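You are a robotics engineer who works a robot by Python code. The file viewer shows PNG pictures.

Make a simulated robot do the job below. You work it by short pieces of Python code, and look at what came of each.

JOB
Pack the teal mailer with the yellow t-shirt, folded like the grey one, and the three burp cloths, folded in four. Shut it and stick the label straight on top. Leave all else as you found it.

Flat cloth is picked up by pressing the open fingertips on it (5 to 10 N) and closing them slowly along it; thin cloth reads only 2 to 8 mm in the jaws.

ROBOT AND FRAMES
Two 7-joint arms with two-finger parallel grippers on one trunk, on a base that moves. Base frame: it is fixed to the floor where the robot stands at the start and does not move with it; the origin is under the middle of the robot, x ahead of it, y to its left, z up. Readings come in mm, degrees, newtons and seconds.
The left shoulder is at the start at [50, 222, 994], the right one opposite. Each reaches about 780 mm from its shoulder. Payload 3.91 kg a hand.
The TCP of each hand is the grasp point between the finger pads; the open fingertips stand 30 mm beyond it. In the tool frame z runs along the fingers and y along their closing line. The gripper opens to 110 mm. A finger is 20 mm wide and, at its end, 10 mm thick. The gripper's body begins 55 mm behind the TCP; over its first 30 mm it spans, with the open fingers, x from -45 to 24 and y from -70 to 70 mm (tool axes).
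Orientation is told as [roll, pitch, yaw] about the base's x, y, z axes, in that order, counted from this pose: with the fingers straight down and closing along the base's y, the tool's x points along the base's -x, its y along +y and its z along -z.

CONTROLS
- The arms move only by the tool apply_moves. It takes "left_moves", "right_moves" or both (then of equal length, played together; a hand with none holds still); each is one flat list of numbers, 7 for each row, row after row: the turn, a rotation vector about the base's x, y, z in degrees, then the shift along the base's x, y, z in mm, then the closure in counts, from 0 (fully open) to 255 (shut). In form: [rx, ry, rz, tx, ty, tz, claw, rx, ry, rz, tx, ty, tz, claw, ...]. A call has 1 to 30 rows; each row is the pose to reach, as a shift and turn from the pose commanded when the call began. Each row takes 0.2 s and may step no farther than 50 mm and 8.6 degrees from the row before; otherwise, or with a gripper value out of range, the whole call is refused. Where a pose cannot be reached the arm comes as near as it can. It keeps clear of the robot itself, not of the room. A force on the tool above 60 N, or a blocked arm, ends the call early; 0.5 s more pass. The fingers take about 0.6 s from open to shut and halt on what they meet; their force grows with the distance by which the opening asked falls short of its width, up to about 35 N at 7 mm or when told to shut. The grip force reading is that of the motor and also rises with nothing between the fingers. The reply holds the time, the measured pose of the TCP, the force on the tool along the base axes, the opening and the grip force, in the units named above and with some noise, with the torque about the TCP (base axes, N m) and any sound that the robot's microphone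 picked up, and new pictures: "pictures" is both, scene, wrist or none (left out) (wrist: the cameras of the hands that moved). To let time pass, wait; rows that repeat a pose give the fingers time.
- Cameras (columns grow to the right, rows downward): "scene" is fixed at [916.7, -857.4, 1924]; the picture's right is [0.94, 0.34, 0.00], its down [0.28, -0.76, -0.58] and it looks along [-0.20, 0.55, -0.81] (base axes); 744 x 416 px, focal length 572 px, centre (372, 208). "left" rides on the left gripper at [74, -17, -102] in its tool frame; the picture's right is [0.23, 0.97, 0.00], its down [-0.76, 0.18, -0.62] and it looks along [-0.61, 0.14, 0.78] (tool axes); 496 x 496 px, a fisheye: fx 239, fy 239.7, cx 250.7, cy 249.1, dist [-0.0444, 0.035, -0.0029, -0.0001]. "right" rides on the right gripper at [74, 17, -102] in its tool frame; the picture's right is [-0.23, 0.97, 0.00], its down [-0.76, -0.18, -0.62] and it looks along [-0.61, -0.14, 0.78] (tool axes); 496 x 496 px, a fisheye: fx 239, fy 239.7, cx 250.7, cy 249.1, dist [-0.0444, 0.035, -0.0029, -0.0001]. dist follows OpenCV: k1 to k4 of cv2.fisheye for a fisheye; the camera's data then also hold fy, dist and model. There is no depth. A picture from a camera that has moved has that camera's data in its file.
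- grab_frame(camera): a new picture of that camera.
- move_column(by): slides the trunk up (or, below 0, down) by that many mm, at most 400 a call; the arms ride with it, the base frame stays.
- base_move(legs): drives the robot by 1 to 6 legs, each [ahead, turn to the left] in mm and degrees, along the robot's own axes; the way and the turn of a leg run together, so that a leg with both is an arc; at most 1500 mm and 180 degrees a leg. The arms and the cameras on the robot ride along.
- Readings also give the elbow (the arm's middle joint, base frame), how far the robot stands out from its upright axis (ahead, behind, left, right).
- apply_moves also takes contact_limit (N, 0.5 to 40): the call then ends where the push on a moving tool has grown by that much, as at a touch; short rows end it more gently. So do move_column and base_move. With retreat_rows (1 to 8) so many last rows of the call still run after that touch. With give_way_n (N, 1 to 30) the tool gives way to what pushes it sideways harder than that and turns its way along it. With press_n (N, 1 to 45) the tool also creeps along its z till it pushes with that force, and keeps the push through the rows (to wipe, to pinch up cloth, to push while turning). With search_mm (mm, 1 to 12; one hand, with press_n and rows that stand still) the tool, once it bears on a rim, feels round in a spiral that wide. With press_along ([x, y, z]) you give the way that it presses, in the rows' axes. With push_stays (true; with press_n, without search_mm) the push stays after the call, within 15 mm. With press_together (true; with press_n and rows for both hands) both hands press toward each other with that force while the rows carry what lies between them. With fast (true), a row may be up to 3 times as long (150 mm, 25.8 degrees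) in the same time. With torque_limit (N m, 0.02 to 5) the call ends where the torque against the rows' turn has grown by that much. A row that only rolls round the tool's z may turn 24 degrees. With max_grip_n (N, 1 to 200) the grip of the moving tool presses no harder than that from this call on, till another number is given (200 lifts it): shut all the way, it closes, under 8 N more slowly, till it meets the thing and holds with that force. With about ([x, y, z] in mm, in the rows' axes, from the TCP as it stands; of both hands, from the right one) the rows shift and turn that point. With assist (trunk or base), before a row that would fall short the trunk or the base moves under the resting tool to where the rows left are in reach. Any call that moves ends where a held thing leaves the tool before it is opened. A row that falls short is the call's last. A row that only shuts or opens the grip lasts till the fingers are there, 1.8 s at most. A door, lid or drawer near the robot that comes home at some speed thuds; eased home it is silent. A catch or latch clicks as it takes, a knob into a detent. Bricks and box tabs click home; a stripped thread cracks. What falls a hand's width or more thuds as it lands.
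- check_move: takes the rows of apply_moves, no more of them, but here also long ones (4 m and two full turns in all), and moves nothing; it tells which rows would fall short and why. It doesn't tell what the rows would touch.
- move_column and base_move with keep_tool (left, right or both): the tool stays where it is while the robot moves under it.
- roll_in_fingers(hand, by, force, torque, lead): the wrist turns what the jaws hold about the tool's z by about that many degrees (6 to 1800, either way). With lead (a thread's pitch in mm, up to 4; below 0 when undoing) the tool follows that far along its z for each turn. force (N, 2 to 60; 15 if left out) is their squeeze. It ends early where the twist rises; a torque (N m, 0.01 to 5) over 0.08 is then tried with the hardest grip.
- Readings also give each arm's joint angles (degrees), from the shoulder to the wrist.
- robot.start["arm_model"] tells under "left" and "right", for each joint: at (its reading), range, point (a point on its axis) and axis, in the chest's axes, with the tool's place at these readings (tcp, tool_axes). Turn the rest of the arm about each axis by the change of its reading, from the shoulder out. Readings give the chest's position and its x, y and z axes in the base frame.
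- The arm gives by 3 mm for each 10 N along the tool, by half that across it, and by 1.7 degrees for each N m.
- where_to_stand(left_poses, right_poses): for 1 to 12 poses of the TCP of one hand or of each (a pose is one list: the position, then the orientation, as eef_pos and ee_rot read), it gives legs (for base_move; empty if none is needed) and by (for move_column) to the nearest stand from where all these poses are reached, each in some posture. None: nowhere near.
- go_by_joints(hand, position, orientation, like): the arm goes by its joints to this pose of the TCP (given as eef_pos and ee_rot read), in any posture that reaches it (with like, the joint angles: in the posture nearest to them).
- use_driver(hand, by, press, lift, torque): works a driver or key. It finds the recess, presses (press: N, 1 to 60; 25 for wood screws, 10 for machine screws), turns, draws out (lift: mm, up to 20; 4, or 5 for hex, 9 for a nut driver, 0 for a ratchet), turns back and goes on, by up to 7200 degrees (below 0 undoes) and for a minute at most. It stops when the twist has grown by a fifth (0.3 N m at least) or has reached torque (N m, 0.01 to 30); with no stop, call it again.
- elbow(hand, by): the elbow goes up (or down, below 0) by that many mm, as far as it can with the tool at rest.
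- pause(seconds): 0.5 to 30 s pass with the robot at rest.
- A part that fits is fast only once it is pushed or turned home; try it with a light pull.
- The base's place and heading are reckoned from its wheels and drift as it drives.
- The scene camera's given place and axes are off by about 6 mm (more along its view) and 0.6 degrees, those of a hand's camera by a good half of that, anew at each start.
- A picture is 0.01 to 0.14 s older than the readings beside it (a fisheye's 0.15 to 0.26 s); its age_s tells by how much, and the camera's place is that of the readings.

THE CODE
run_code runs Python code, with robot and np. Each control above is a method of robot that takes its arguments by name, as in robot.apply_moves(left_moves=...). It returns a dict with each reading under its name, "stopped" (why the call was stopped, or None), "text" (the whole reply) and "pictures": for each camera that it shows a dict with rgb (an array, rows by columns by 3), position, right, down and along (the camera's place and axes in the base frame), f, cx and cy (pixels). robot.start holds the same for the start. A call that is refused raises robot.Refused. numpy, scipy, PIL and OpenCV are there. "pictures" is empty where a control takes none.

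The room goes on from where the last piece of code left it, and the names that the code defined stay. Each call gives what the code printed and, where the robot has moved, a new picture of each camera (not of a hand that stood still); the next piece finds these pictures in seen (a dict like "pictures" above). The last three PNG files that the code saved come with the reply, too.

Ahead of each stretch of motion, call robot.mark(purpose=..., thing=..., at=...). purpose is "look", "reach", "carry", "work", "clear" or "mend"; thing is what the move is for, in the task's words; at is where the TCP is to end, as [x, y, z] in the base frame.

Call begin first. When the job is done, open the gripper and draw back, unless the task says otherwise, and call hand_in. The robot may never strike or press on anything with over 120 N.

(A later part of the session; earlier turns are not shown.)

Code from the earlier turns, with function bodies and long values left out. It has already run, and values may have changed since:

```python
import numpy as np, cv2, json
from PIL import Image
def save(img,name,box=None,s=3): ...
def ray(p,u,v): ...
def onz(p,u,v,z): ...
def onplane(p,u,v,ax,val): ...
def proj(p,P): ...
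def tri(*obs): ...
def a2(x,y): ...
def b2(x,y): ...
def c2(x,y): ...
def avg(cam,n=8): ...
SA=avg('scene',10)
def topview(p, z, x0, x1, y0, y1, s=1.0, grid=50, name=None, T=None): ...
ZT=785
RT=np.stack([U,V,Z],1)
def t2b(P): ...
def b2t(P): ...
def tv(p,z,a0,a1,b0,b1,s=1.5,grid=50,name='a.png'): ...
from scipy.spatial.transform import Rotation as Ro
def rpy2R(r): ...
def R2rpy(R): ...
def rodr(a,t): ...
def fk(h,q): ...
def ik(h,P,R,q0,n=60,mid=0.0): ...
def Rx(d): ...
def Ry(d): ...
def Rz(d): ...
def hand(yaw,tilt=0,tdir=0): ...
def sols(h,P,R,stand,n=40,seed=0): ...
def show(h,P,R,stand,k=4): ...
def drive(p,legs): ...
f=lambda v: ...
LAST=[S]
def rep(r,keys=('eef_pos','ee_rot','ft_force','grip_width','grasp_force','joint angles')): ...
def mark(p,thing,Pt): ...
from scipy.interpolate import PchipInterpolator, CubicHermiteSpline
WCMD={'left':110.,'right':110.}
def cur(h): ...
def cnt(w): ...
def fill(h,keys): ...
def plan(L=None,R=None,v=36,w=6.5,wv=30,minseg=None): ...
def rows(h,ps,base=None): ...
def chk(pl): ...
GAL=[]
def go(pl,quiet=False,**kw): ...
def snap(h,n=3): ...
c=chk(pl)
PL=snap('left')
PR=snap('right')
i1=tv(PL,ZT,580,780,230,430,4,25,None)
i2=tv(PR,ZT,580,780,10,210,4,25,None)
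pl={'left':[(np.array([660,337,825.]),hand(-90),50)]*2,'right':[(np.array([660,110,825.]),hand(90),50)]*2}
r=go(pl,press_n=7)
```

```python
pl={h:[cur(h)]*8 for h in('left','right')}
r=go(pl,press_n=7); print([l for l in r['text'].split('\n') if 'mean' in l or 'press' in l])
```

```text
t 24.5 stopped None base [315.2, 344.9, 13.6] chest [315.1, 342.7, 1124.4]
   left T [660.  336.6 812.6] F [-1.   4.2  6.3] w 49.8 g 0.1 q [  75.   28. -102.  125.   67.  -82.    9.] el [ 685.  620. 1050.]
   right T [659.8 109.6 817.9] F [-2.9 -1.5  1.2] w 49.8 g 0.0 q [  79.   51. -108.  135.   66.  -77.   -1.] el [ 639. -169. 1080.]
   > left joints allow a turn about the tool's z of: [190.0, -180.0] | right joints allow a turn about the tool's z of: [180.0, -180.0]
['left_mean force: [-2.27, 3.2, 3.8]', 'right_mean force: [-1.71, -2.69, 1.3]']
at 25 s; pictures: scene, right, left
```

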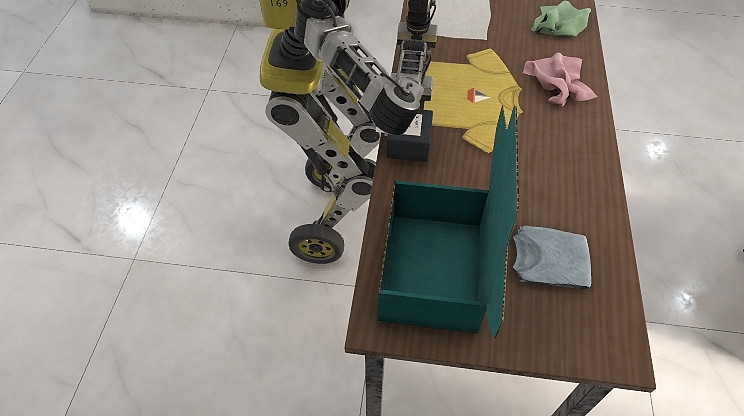

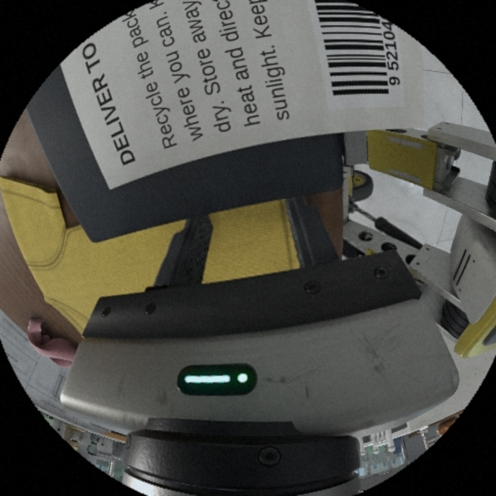

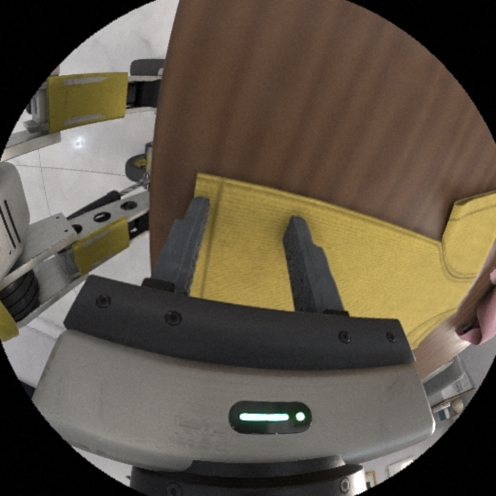

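```python
def pinch_plan(spec,n0=4,n=8):
    """spec: hand -> (dz, shift vector while closing)"""
    pl={}
    for h,(dz,sh) in spec.items():
        P,Rr,w=cur(h);P=P+[0,0,dz];ps=[(P,Rr,w)]*n0
        for i in range(1,n+1): ps.append((P+np.array(sh,float)*i/n,Rr,w*(1-i/n)))
        ps.append(ps[-1]);pl[h]=ps
    return pl
mark('reach','yellow t-shirt',[682,110,813])
r=go(pinch_plan({'left':(0,[22,0,0]),'right':(-4.5,[22,0,0])}),press_n=7)
PL=snap('left');save(PL['rgb'],'a.png',(150,120,400,320),5)
```

```text
t 27.3 stopped None base [315.2, 344.9, 13.6] chest [314.7, 342.6, 1124.4]
   left T [681.1 336.2 812.7] F [-2.3  1.5  6.2] w 6.2 g 5.4 q [  76.   29. -102.  121.   69.  -81.    4.] el [ 686.  621. 1053.]
   right T [680.8 110.2 812.6] F [-4.4 -0.6  5.7] w 3.4 g 35.5 q [  79.   50. -107.  130.   68.  -76.   -5.] el [ 642. -165. 1079.]
   > left joints allow a turn about the tool's z of: [180.0, -190.0] | right joints allow a turn about the tool's z of: [180.0, -180.0]
at 28 s; pictures: scene, right, left, a.png
```

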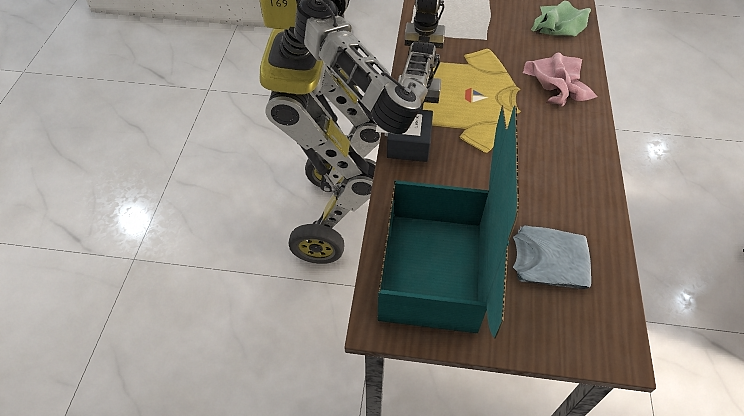

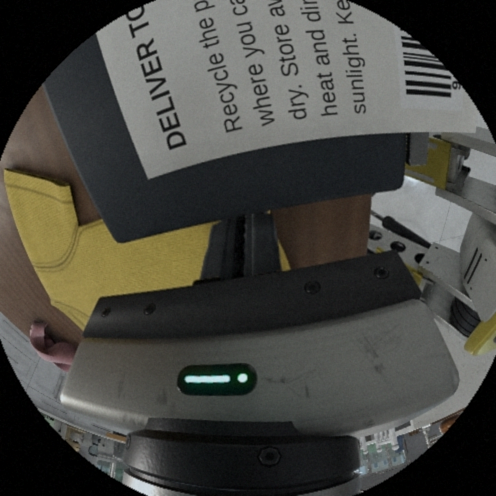

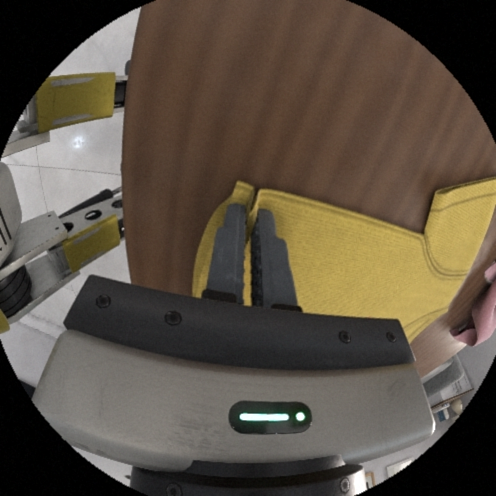

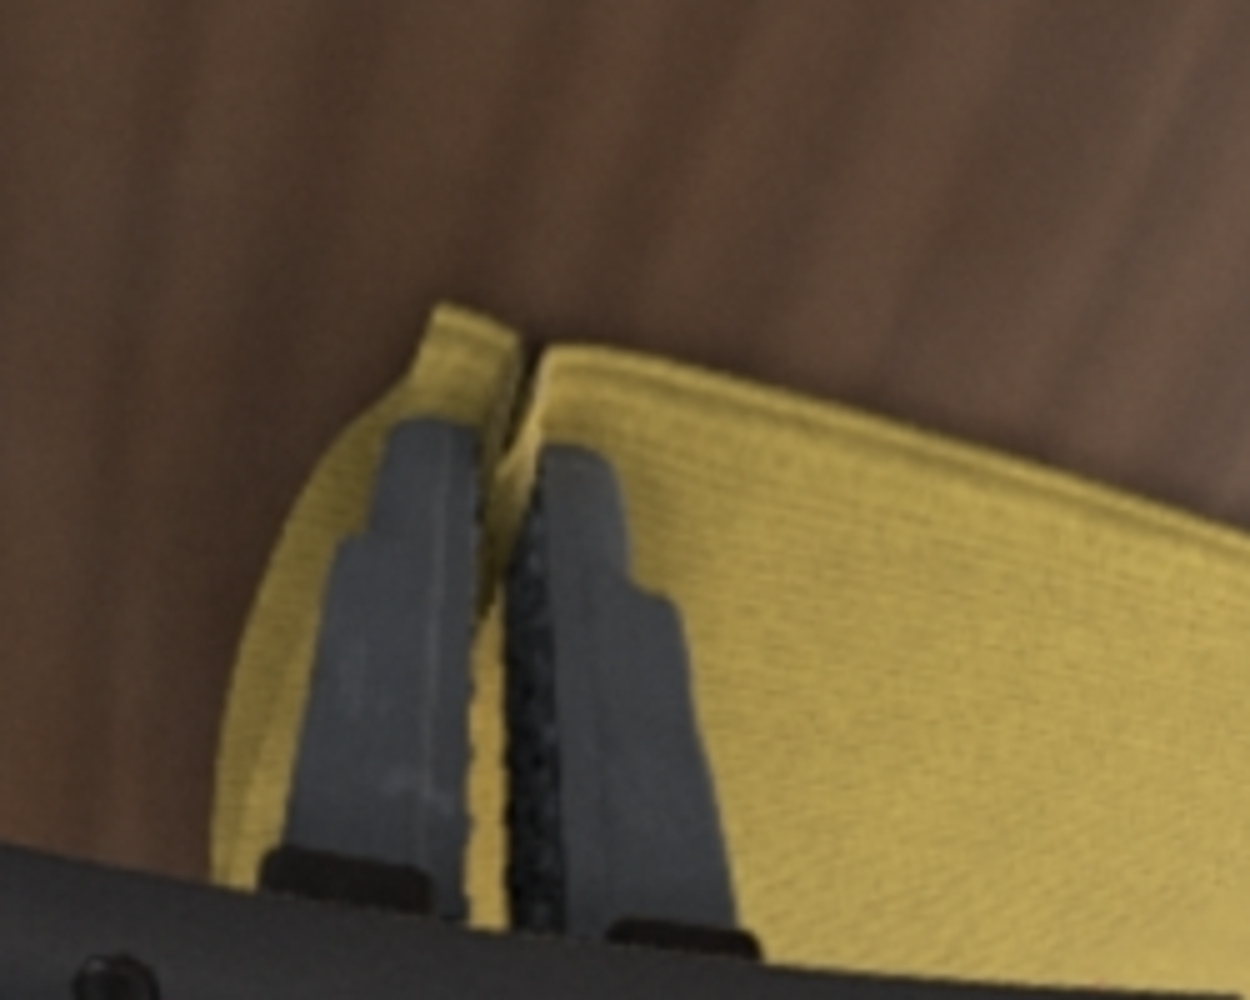

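```python
def pair(c,psi,z,half,w=None,yl=-90,yr=90,tilt=0,tdir=0):
    n=np.array([-np.sin(np.radians(psi)),np.cos(np.radians(psi)),0]);C=np.array([c[0],c[1],z],float)
    return (C+half*n,hand(yl+psi,tilt,tdir),w),(C-half*n,hand(yr+psi,tilt,tdir),w)
def pairs(lst,**kw):
    ks=[pair(*a) if not isinstance(a,dict) else pair(**a) for a in lst]; return plan(L=[k[0] for k in ks],R=[k[1] for k in ks],**kw)
pl=pairs([((700,223),0,850,112,0),((765,228),0,1000,112),((750,232),6,1100,112),((618,218),15,1114,112)],v=30)
c=chk(pl)
```

```text
check 17 rows: every row is in reach
at 28 s; pictures: scene
```

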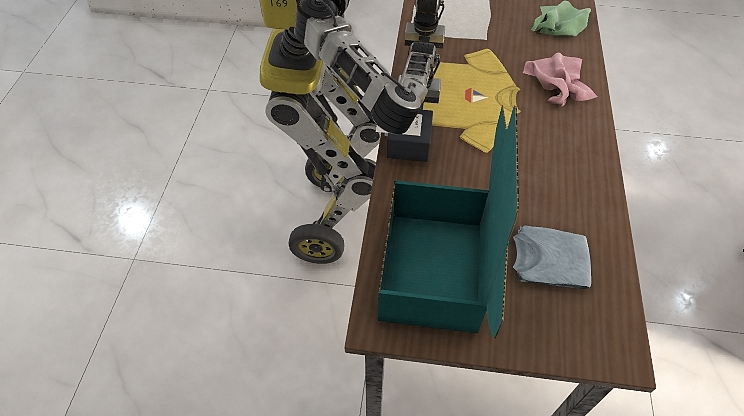

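```python
g=robot.grab_frame(camera='left');print({k:g.get(k) for k in('left_grip_width','left_grasp_force','right_grip_width','right_grasp_force')},list(g.keys()))
mark('work','yellow t-shirt',[647,110,1114])
r=go(pl)
SCN=snap('scene',4);save(SCN['rgb'],'a.png',(280,0,620,200),4)
```

```text
{'left_grip_width': None, 'left_grasp_force': None, 'right_grip_width': None, 'right_grasp_force': None} ['stopped', 'text', 'taken', 'pictures']
t 32.2 stopped None base [315.2, 344.9, 13.6] chest [315.4, 342.7, 1124.5]
   left T [ 589.3  327.  1111.3] F [-0.   1.6 -0.5] w 3.4 g 35.2 q [119.  25. -73. 129. 129. -95.  34.] el [ 664.  602. 1266.]
   right T [ 648.2  109.4 1111.3] F [-2.2 -0.2  0.4] w 3.4 g 35.7 q [ 116.   50.  -75.  130.  126. -104.  -16.] el [ 624. -166. 1219.]
   > left joints allow a turn about the tool's z of: [220.0, -170.0] | right joints allow a turn about the tool's z of: [210.0, -160.0]
at 34 s; pictures: scene, right, left, a.png
```

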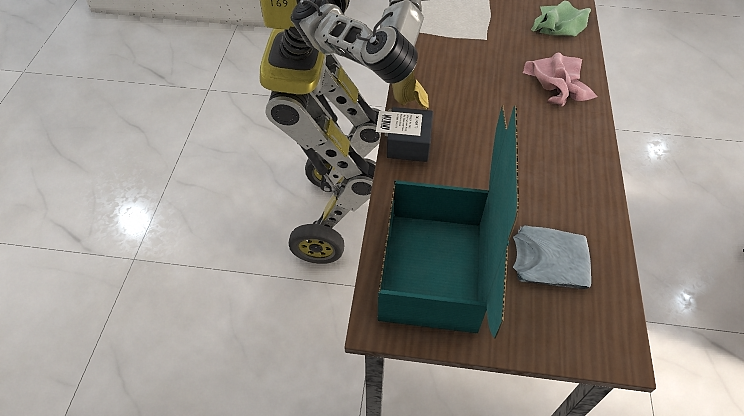

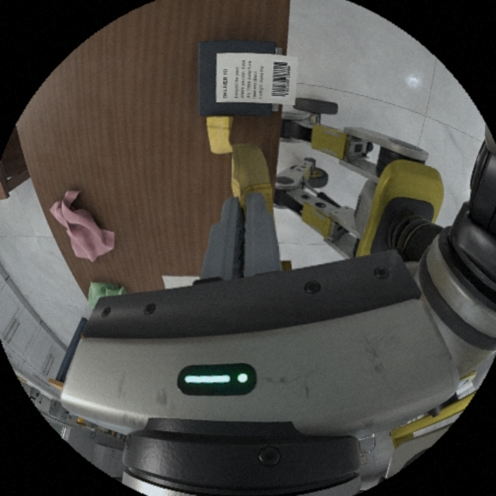

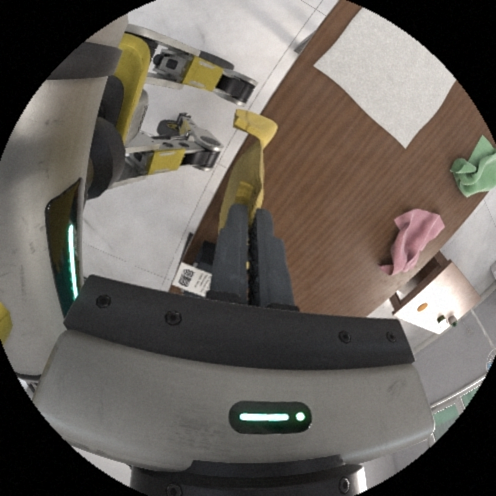

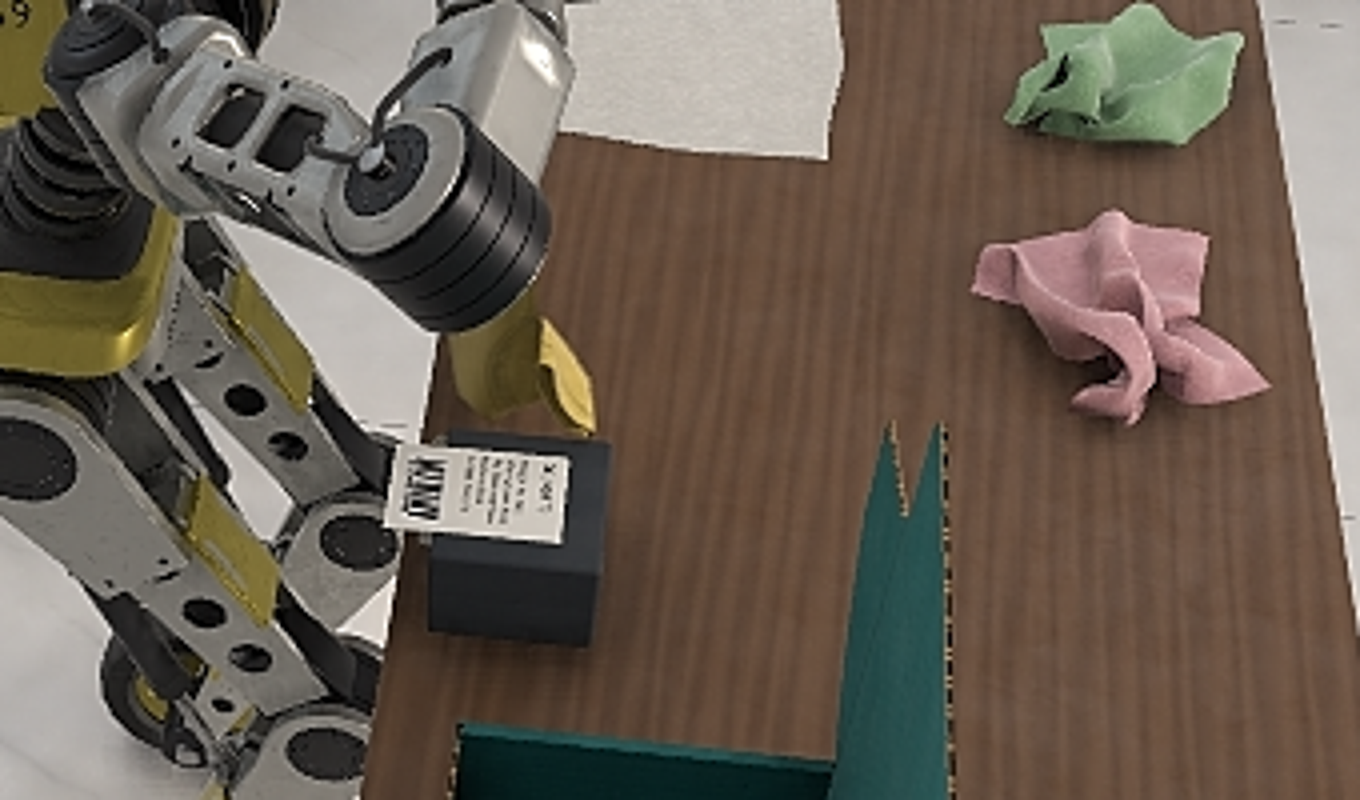

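```python
PL=snap('left');PR=snap('right');HL=PL;HR=PR
save(PL['rgb'],'a.png',(190,80,330,240),7);save(PR['rgb'],'b.png',(180,80,320,240),7)
tv(PL,783,570,1250,100,850,1.7,50,'c.png')
```

```text
at 35 s; pictures: a.png, b.png, c.png
```

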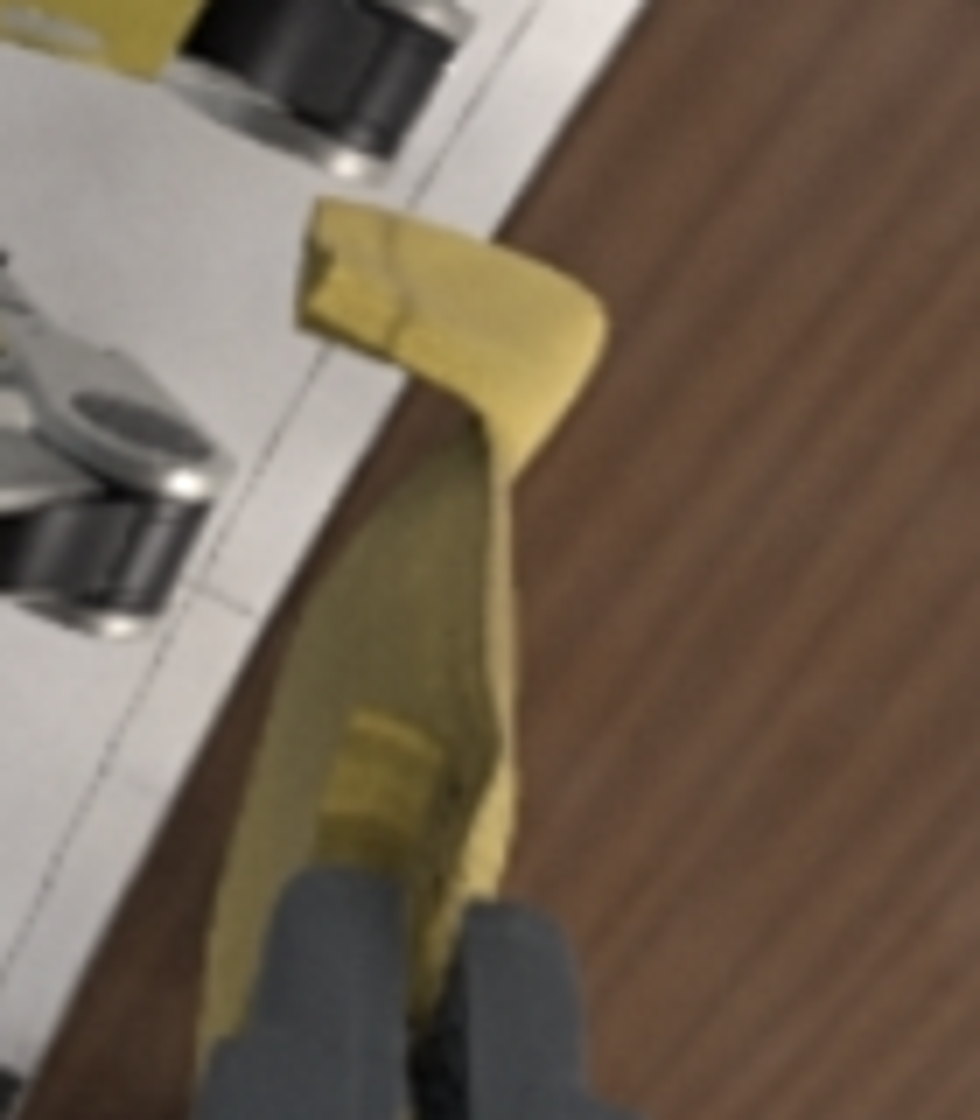

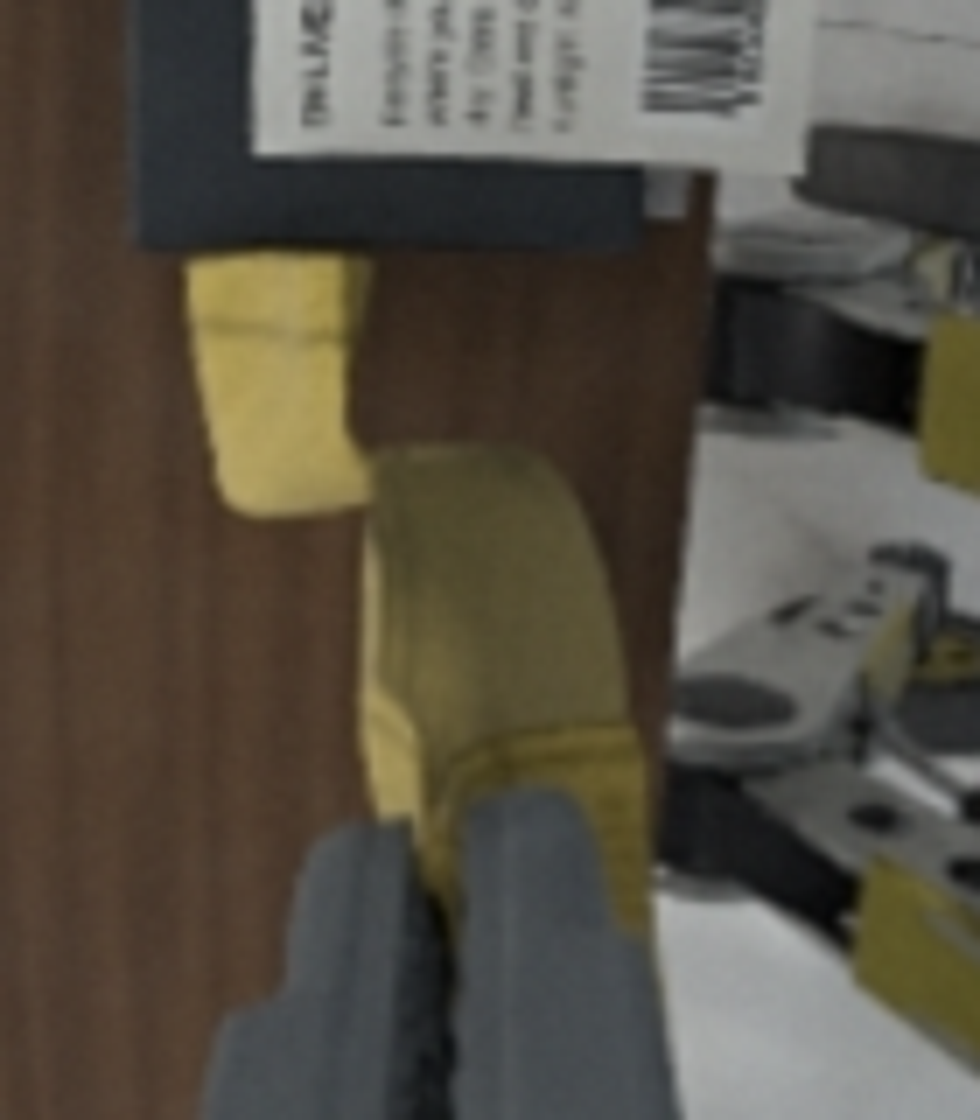

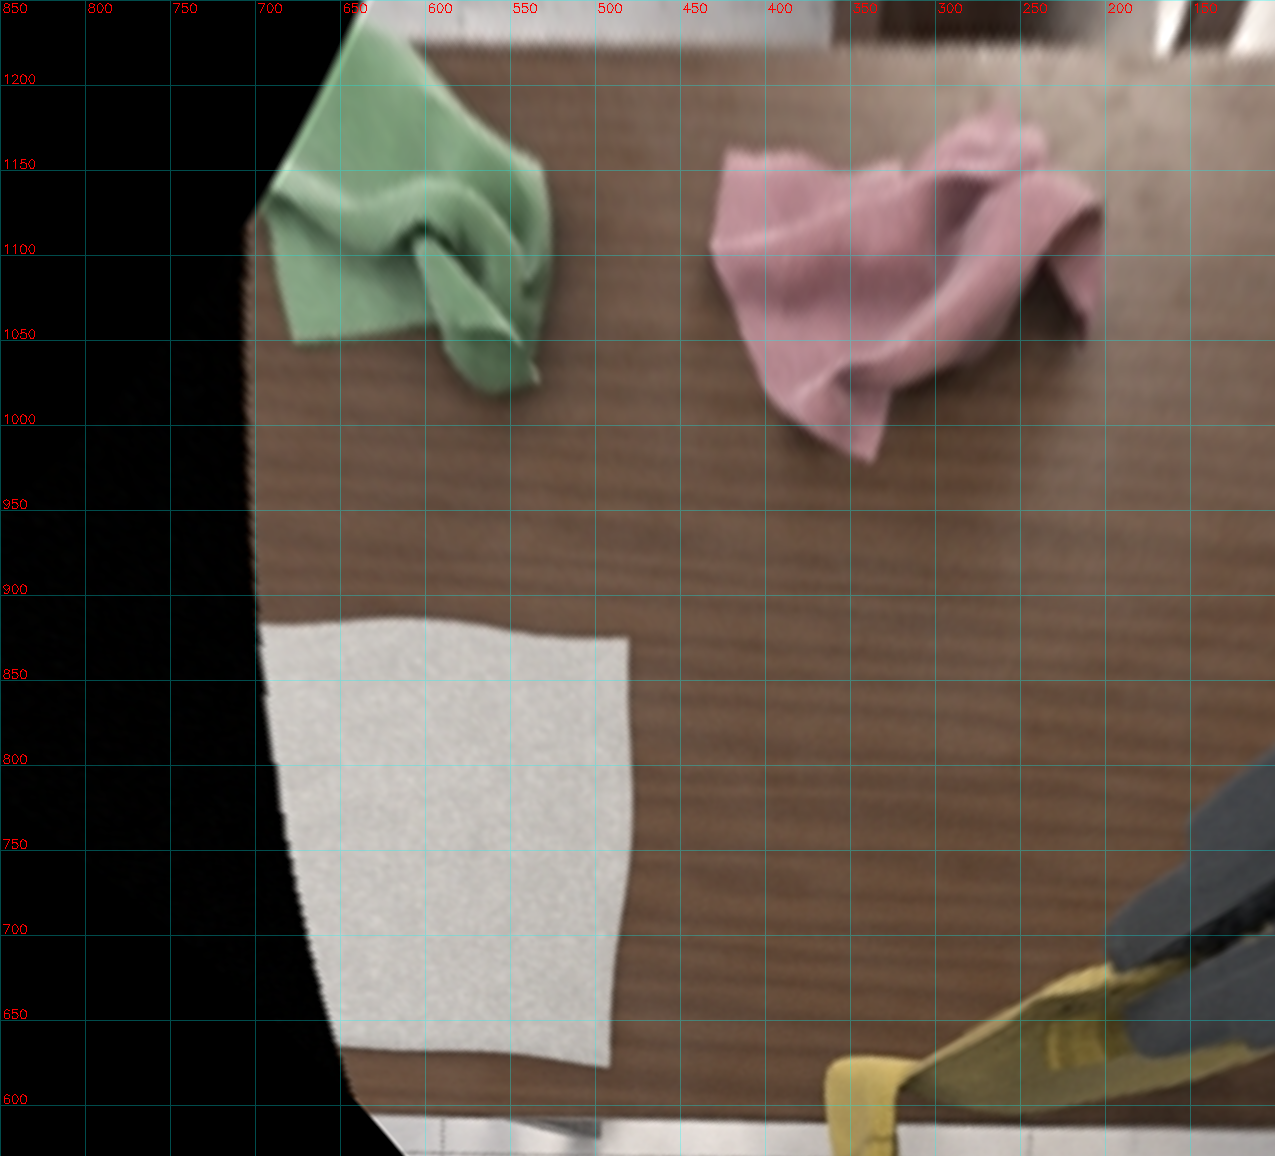

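```python
pl=pairs([((632,248),14,1088,112),((760,282),12,962,112),((875,304),12,856,112),((916,312),12,828,112)],v=24)
c=chk(pl)
if c.get('every row is in reach') is not None:
    mark('work','yellow t-shirt',[939,202,828]); r=go(pl)
    PL=snap('left');PR=snap('right');SCN=snap('scene',4)
    tv(SCN,785,570,1100,-50,560,1.6,50,'a.png')
```

```text
check 20 rows: every row is in reach
t 39.2 stopped None base [315.2, 344.9, 13.6] chest [315.2, 342.6, 1123.5]
   left T [892.6 421.  828.2] F [-1.4  1.   0.9] w 3.4 g 34.9 q [ 81.  28. -96.  77.  85. -78. -29.] el [ 692.  620. 1080.]
   right T [938.6 202.2 827.9] F [-2.9 -0.1  1.4] w 3.4 g 34.7 q [ 81.  12. -97.  56.  87. -78. -56.] el [ 729.   12. 1077.]
   > left joints allow a turn about the tool's z of: [140.0, -200.0] | right joints allow a turn about the tool's z of: [220.0, -110.0]
at 39 s; pictures: scene, right, left, a.png
```

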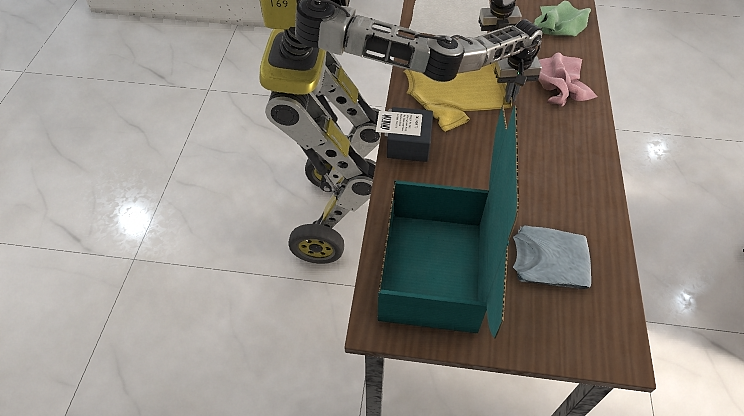

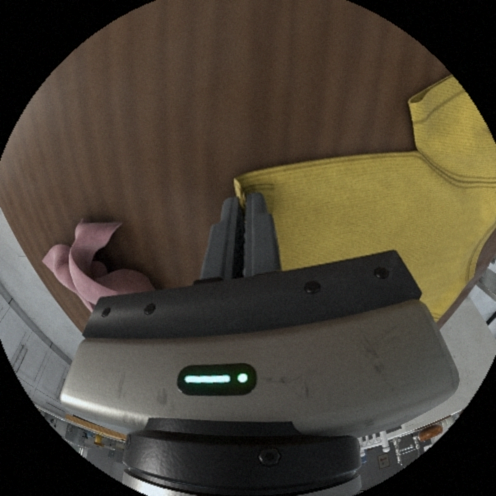

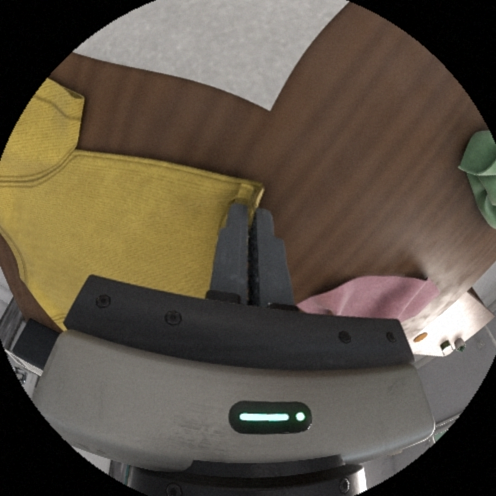

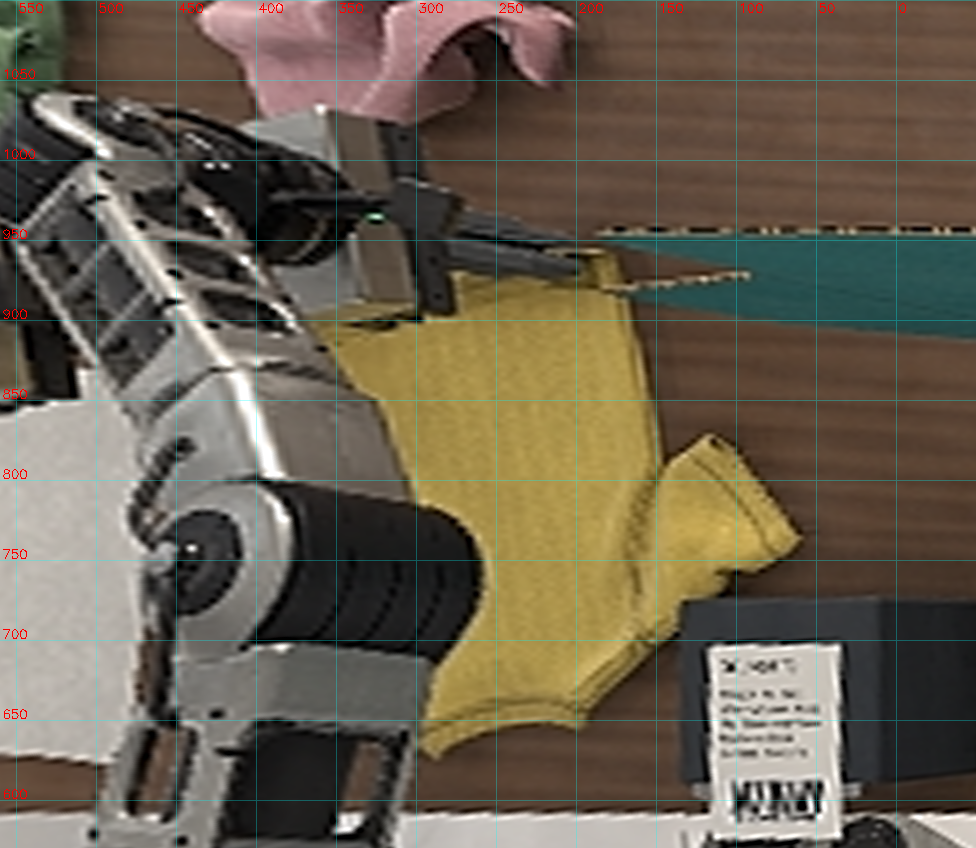

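```python
pl=pairs([((934,316),12,830,112,30),((958,321),12,845,112,40),((945,318),12,900,112,40)],v=16,wv=12)
c=chk(pl)
if c.get('every row is in reach') is not None:
    mark('clear','yellow t-shirt',[968,208,900]); r=go(pl)
    PL=snap('left');PR=snap('right');SCN=snap('scene',4)
    i1=tv(PL,785,590,1080,30,540,1.6,50,None);i2=tv(PR,785,590,1080,30,540,1.6,50,None)
    Image.fromarray(np.hstack([i1,i2])).save('c.png')
```

```text
check 9 rows: every row is in reach
t 41.5 stopped None base [315.2, 344.9, 13.6] chest [315.3, 342.8, 1124.0]
   left T [922.4 427.9 899.8] F [-0.4  2.1  0.3] w 39.8 g 0.0 q [ 88.  26. -94.  71.  90. -85. -35.] el [ 700.  611. 1114.]
   right T [968.2 208.9 900.9] F [-3.7 -1.   0.7] w 40.6 g 0.0 q [ 88.   6. -95.  44.  92. -85. -62.] el [ 734.   41. 1113.]
   > left joints allow a turn about the tool's z of: [130.0, -200.0] | right joints allow a turn about the tool's z of: [230.0, -110.0]
at 41 s; pictures: scene, right, left, c.png
```

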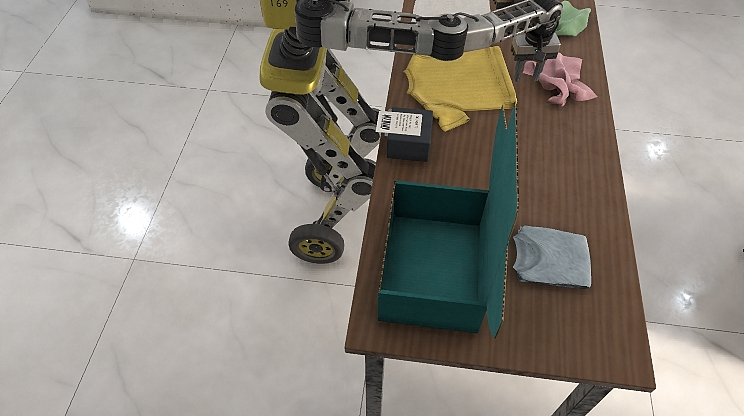

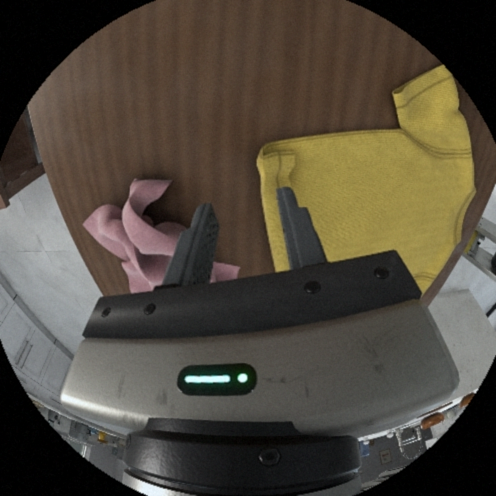

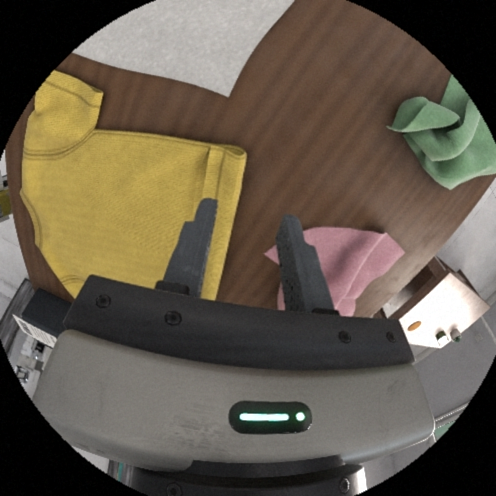

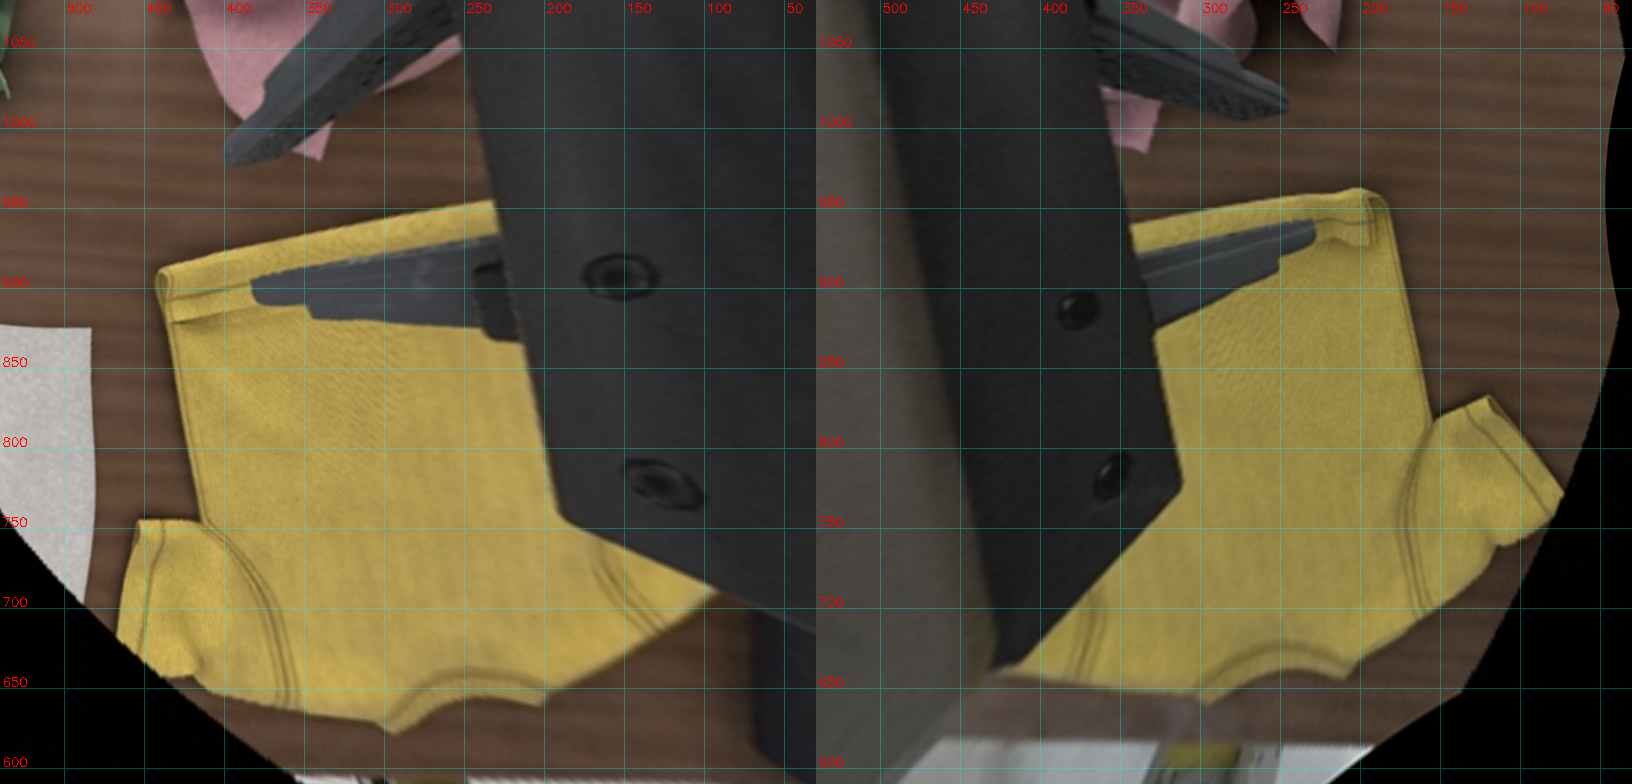

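```python
mark('mend','yellow t-shirt',[1005,246,815])
r=robot.base_move(legs=[[42,0]],keep_tool='both');rep(r)
def along(c,psi,s,t=0): 
    return np.array(c[:2],float)+s*np.array([np.cos(np.radians(psi)),np.sin(np.radians(psi))])+t*np.array([-np.sin(np.radians(psi)),np.cos(np.radians(psi))])
c0=(936,315)
pl=pairs([(along(c0,11,-58),11,835,80,0),(along(c0,11,-55),11,815,80),(along(c0,11,-35),11,814.5,80),(along(c0,11,50),11,814.5,80),(along(c0,11,52),11,860,80)],v=16,wv=20,minseg=[1,2,1.5,1,1])
c=chk(pl)
if c.get('every row is in reach') is not None:
    r=go(pl)
    PL=snap('left');PR=snap('right');SCN=snap('scene',4)
    i1=tv(PL,785,590,1080,30,540,1.6,50,None);i2=tv(PR,785,590,1080,30,540,1.6,50,None)
    Image.fromarray(np.hstack([i1,i2])).save('c.png')
```

```text
t 43.1 stopped None base [358.6, 352.0, 13.5] chest [356.7, 352.6, 1124.0]
   left T [922.9 427.7 900. ] F [-0.9  1.9  0.3] w 39.8 g 0.1 q [ 88.  33. -93.  85.  89. -85. -27.] el [ 728.  640. 1113.]
   right T [969.1 207.6 900. ] F [-2.6 -1.2  1.7] w 40.6 g 0.0 q [ 88.  14. -94.  64.  91. -85. -51.] el [ 772.   -3. 1115.]
check 19 rows: every row is in reach
t 47.3 stopped None base [358.7, 352.0, 13.5] chest [356.8, 352.6, 1124.9]
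   left T [971.8 403.  860.5] F [0.1 1.8 0.3] w 0.0 g 27.5 q [ 83.  21. -92.  65.  86. -83. -36.] el [ 751.  585. 1088.]
   right T [1002.6  246.1  860.3] F [-4.2 -1.4  0.2] w 0.0 g 25.9 q [ 83.  -0. -93.  39.  88. -83. -60.] el [ 774.   73. 1087.]
   > left joints allow a turn about the tool's z of: [130.0, -210.0] | right joints allow a turn about the tool's z of: [230.0, -110.0]
at 47 s; pictures: scene, right, left, c.png
```

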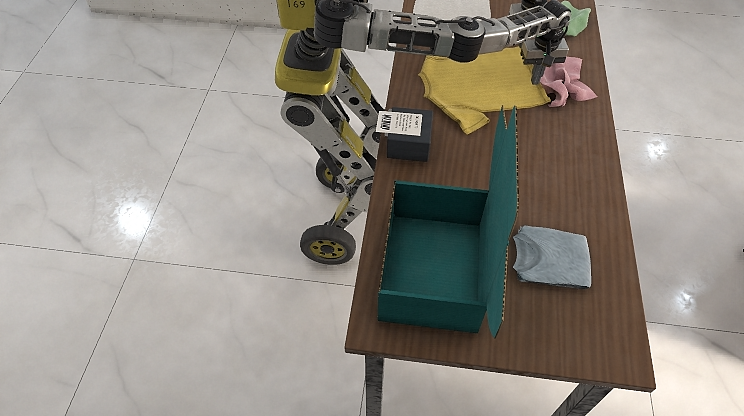

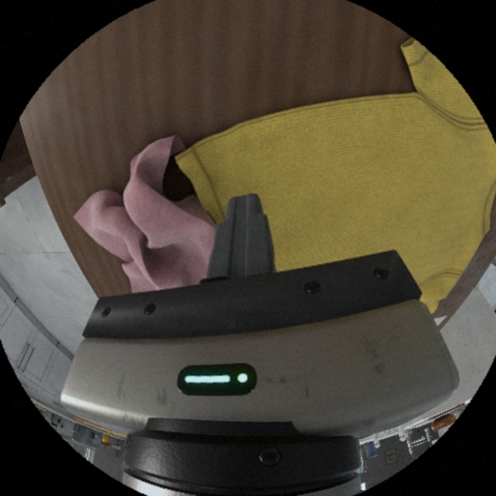

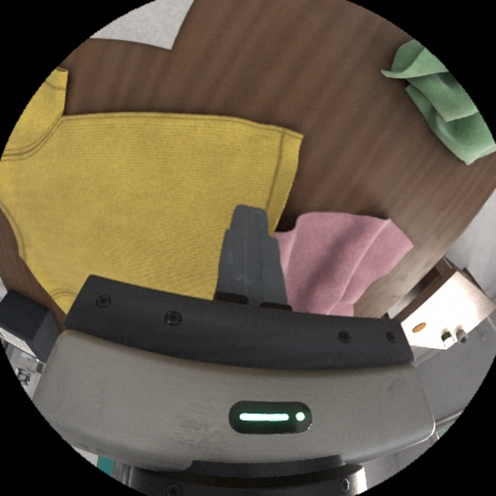

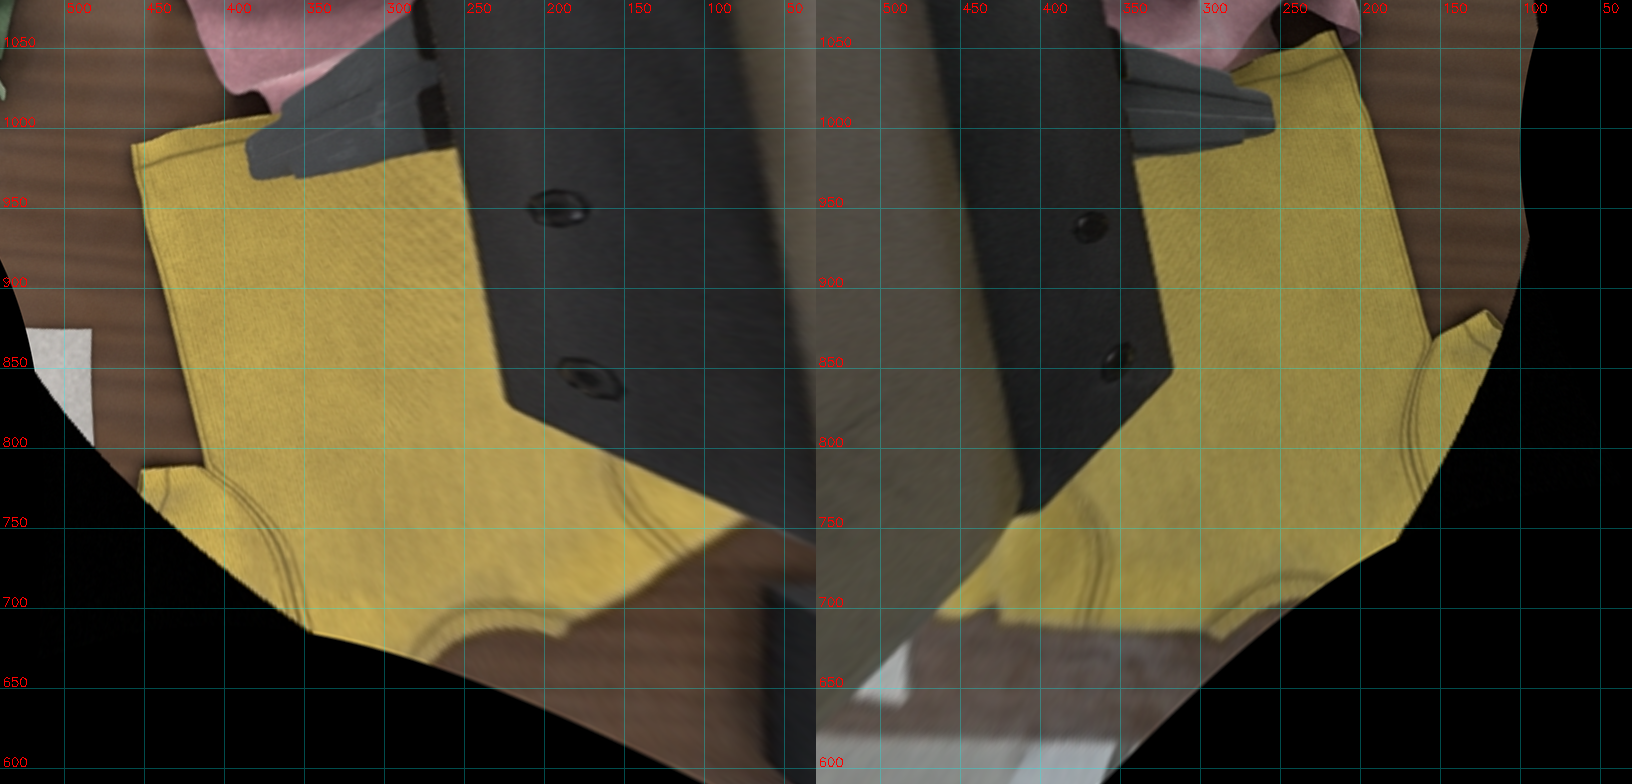

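```python
for i,p in enumerate(GAL): print(i,p['h'],None if p['pose'] is None else p['pose'][0].round(),p['base'])
def corner(p,uv,rad=6):
    g=p['rgb'].astype(np.float32); u,v=int(round(uv[0])),int(round(uv[1])); m=rad+8
    if u<m or v<m or u>=g.shape[1]-m or v>=g.shape[0]-m: return None
    c=g[v-m:v+m+1,u-m:u+m+1]; X=c.reshape(-1,3);X=X-X.mean(0); ax=np.linalg.svd(X,full_matrices=False)[2][0]; gg=(X@ax).reshape(c.shape[:2]).astype(np.float32)
    e=cv2.cornerMinEigenVal(gg,3,ksize=3); yy,xx=np.mgrid[-m:m+1,-m:m+1]; e=e*(np.hypot(xx,yy)<=rad)
    j,i=np.unravel_index(e.argmax(),e.shape)
    q=cv2.cornerSubPix(gg,np.array([[[i,j]]],np.float32),(4,4),(-1,-1),(3,40,0.01))[0,0]
    return np.array([u-m+q[0],v-m+q[1]])
def montage(items,name,half=12,s=6,cols=10):
    n=(2*half+1)*s; rowsn=(len(items)+cols-1)//cols; M=np.zeros((rowsn*n,cols*n,3),np.uint8)
    for k,(p,uv,lab) in enumerate(items):
        A=np.array([[s,0,n/2-s*uv[0]],[0,s,n/2-s*uv[1]]]); t=cv2.warpAffine(p['rgb'],A,(n,n),flags=cv2.INTER_CUBIC)
        cv2.circle(t,(n//2,n//2),3,(255,0,0),-1); cv2.putText(t,lab,(2,14),0,.5,(0,255,255),1); cv2.rectangle(t,(0,0),(n-1,n-1),(255,255,255),1)
        M[k//cols*n:(k//cols+1)*n,k%cols*n:(k%cols+1)*n]=t
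    Image.fromarray(M).save(name)
FE={'W1':[622,491,782],'W2':[875,482,782],'La':[588,-34,862],'Lb':[588,42,862],'Lc':[700,42,862],'Ld':[700,-34,862],'Da':[619,60,862],'Db':[727,60,862],'Dc':[727,-54,862],'G1':[1048,678,782]}
FE0={'h1':[622,357,783],'h2':[622,87,783],'s1':[883,437,783],'s2':[811,392,783],'s3':[880,5,783],'s4':[809,50,783],'c1':[976,265,783],'c2':[975,170,783],'P1':[979,337,783],'P2':[1160,423,783]}
cand=[]
for i,p in list(enumerate(GAL))+[(-1,SA)]:
    F=dict(FE)
    if i<4: F.update(FE0)
    elif i<14: F.update({k:FE0[k] for k in('P1','P2')})
    if p.get('h')=='scene': continue
    for n,P in F.items():
        P=np.array(P,float)+([0,-6,0] if i<0 else 0)
        uv=proj(p,t2b(P))
        if i>=0 and (np.hypot(*(uv-[250,249]))>255 or uv[1]>300 and 60<uv[0]<440): continue
        q=corner(p,uv,7 if i>=0 else 3)
        if q is not None: cand.append((i,n,q))
IM=lambda i: SA if i<0 else GAL[i]
montage([(IM(i),q,f'{k}:{i}{n}') for k,(i,n,q) in enumerate(cand)],'a.png',cols=12,s=5)
print(len(cand))
```

```text
0 left [675. 330. 985.] [315.0, 344.8, 13.6]
1 right [679. 121. 985.] [315.0, 344.8, 13.6]
2 left [659. 335. 834.] [315.2, 344.9, 13.6]
3 right [659. 110. 835.] [315.2, 344.9, 13.6]
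4 left [681. 336. 813.] [315.2, 344.9, 13.6]
5 scene None [315.2, 344.9, 13.6]
6 left [ 589.  327. 1111.] [315.2, 344.9, 13.6]
7 right [ 648.  109. 1111.] [315.2, 344.9, 13.6]
8 left [893. 421. 828.] [315.2, 344.9, 13.6]
9 right [939. 202. 828.] [315.2, 344.9, 13.6]
10 scene None [315.2, 344.9, 13.6]
11 left [922. 428. 900.] [315.2, 344.9, 13.6]
12 right [968. 209. 901.] [315.2, 344.9, 13.6]
13 scene None [315.2, 344.9, 13.6]
14 left [972. 403. 860.] [358.7, 352.0, 13.5]
15 right [1003.  246.  860.] [358.7, 352.0, 13.5]
16 scene None [358.7, 352.0, 13.5]
88
at 47 s; pictures: a.png
```

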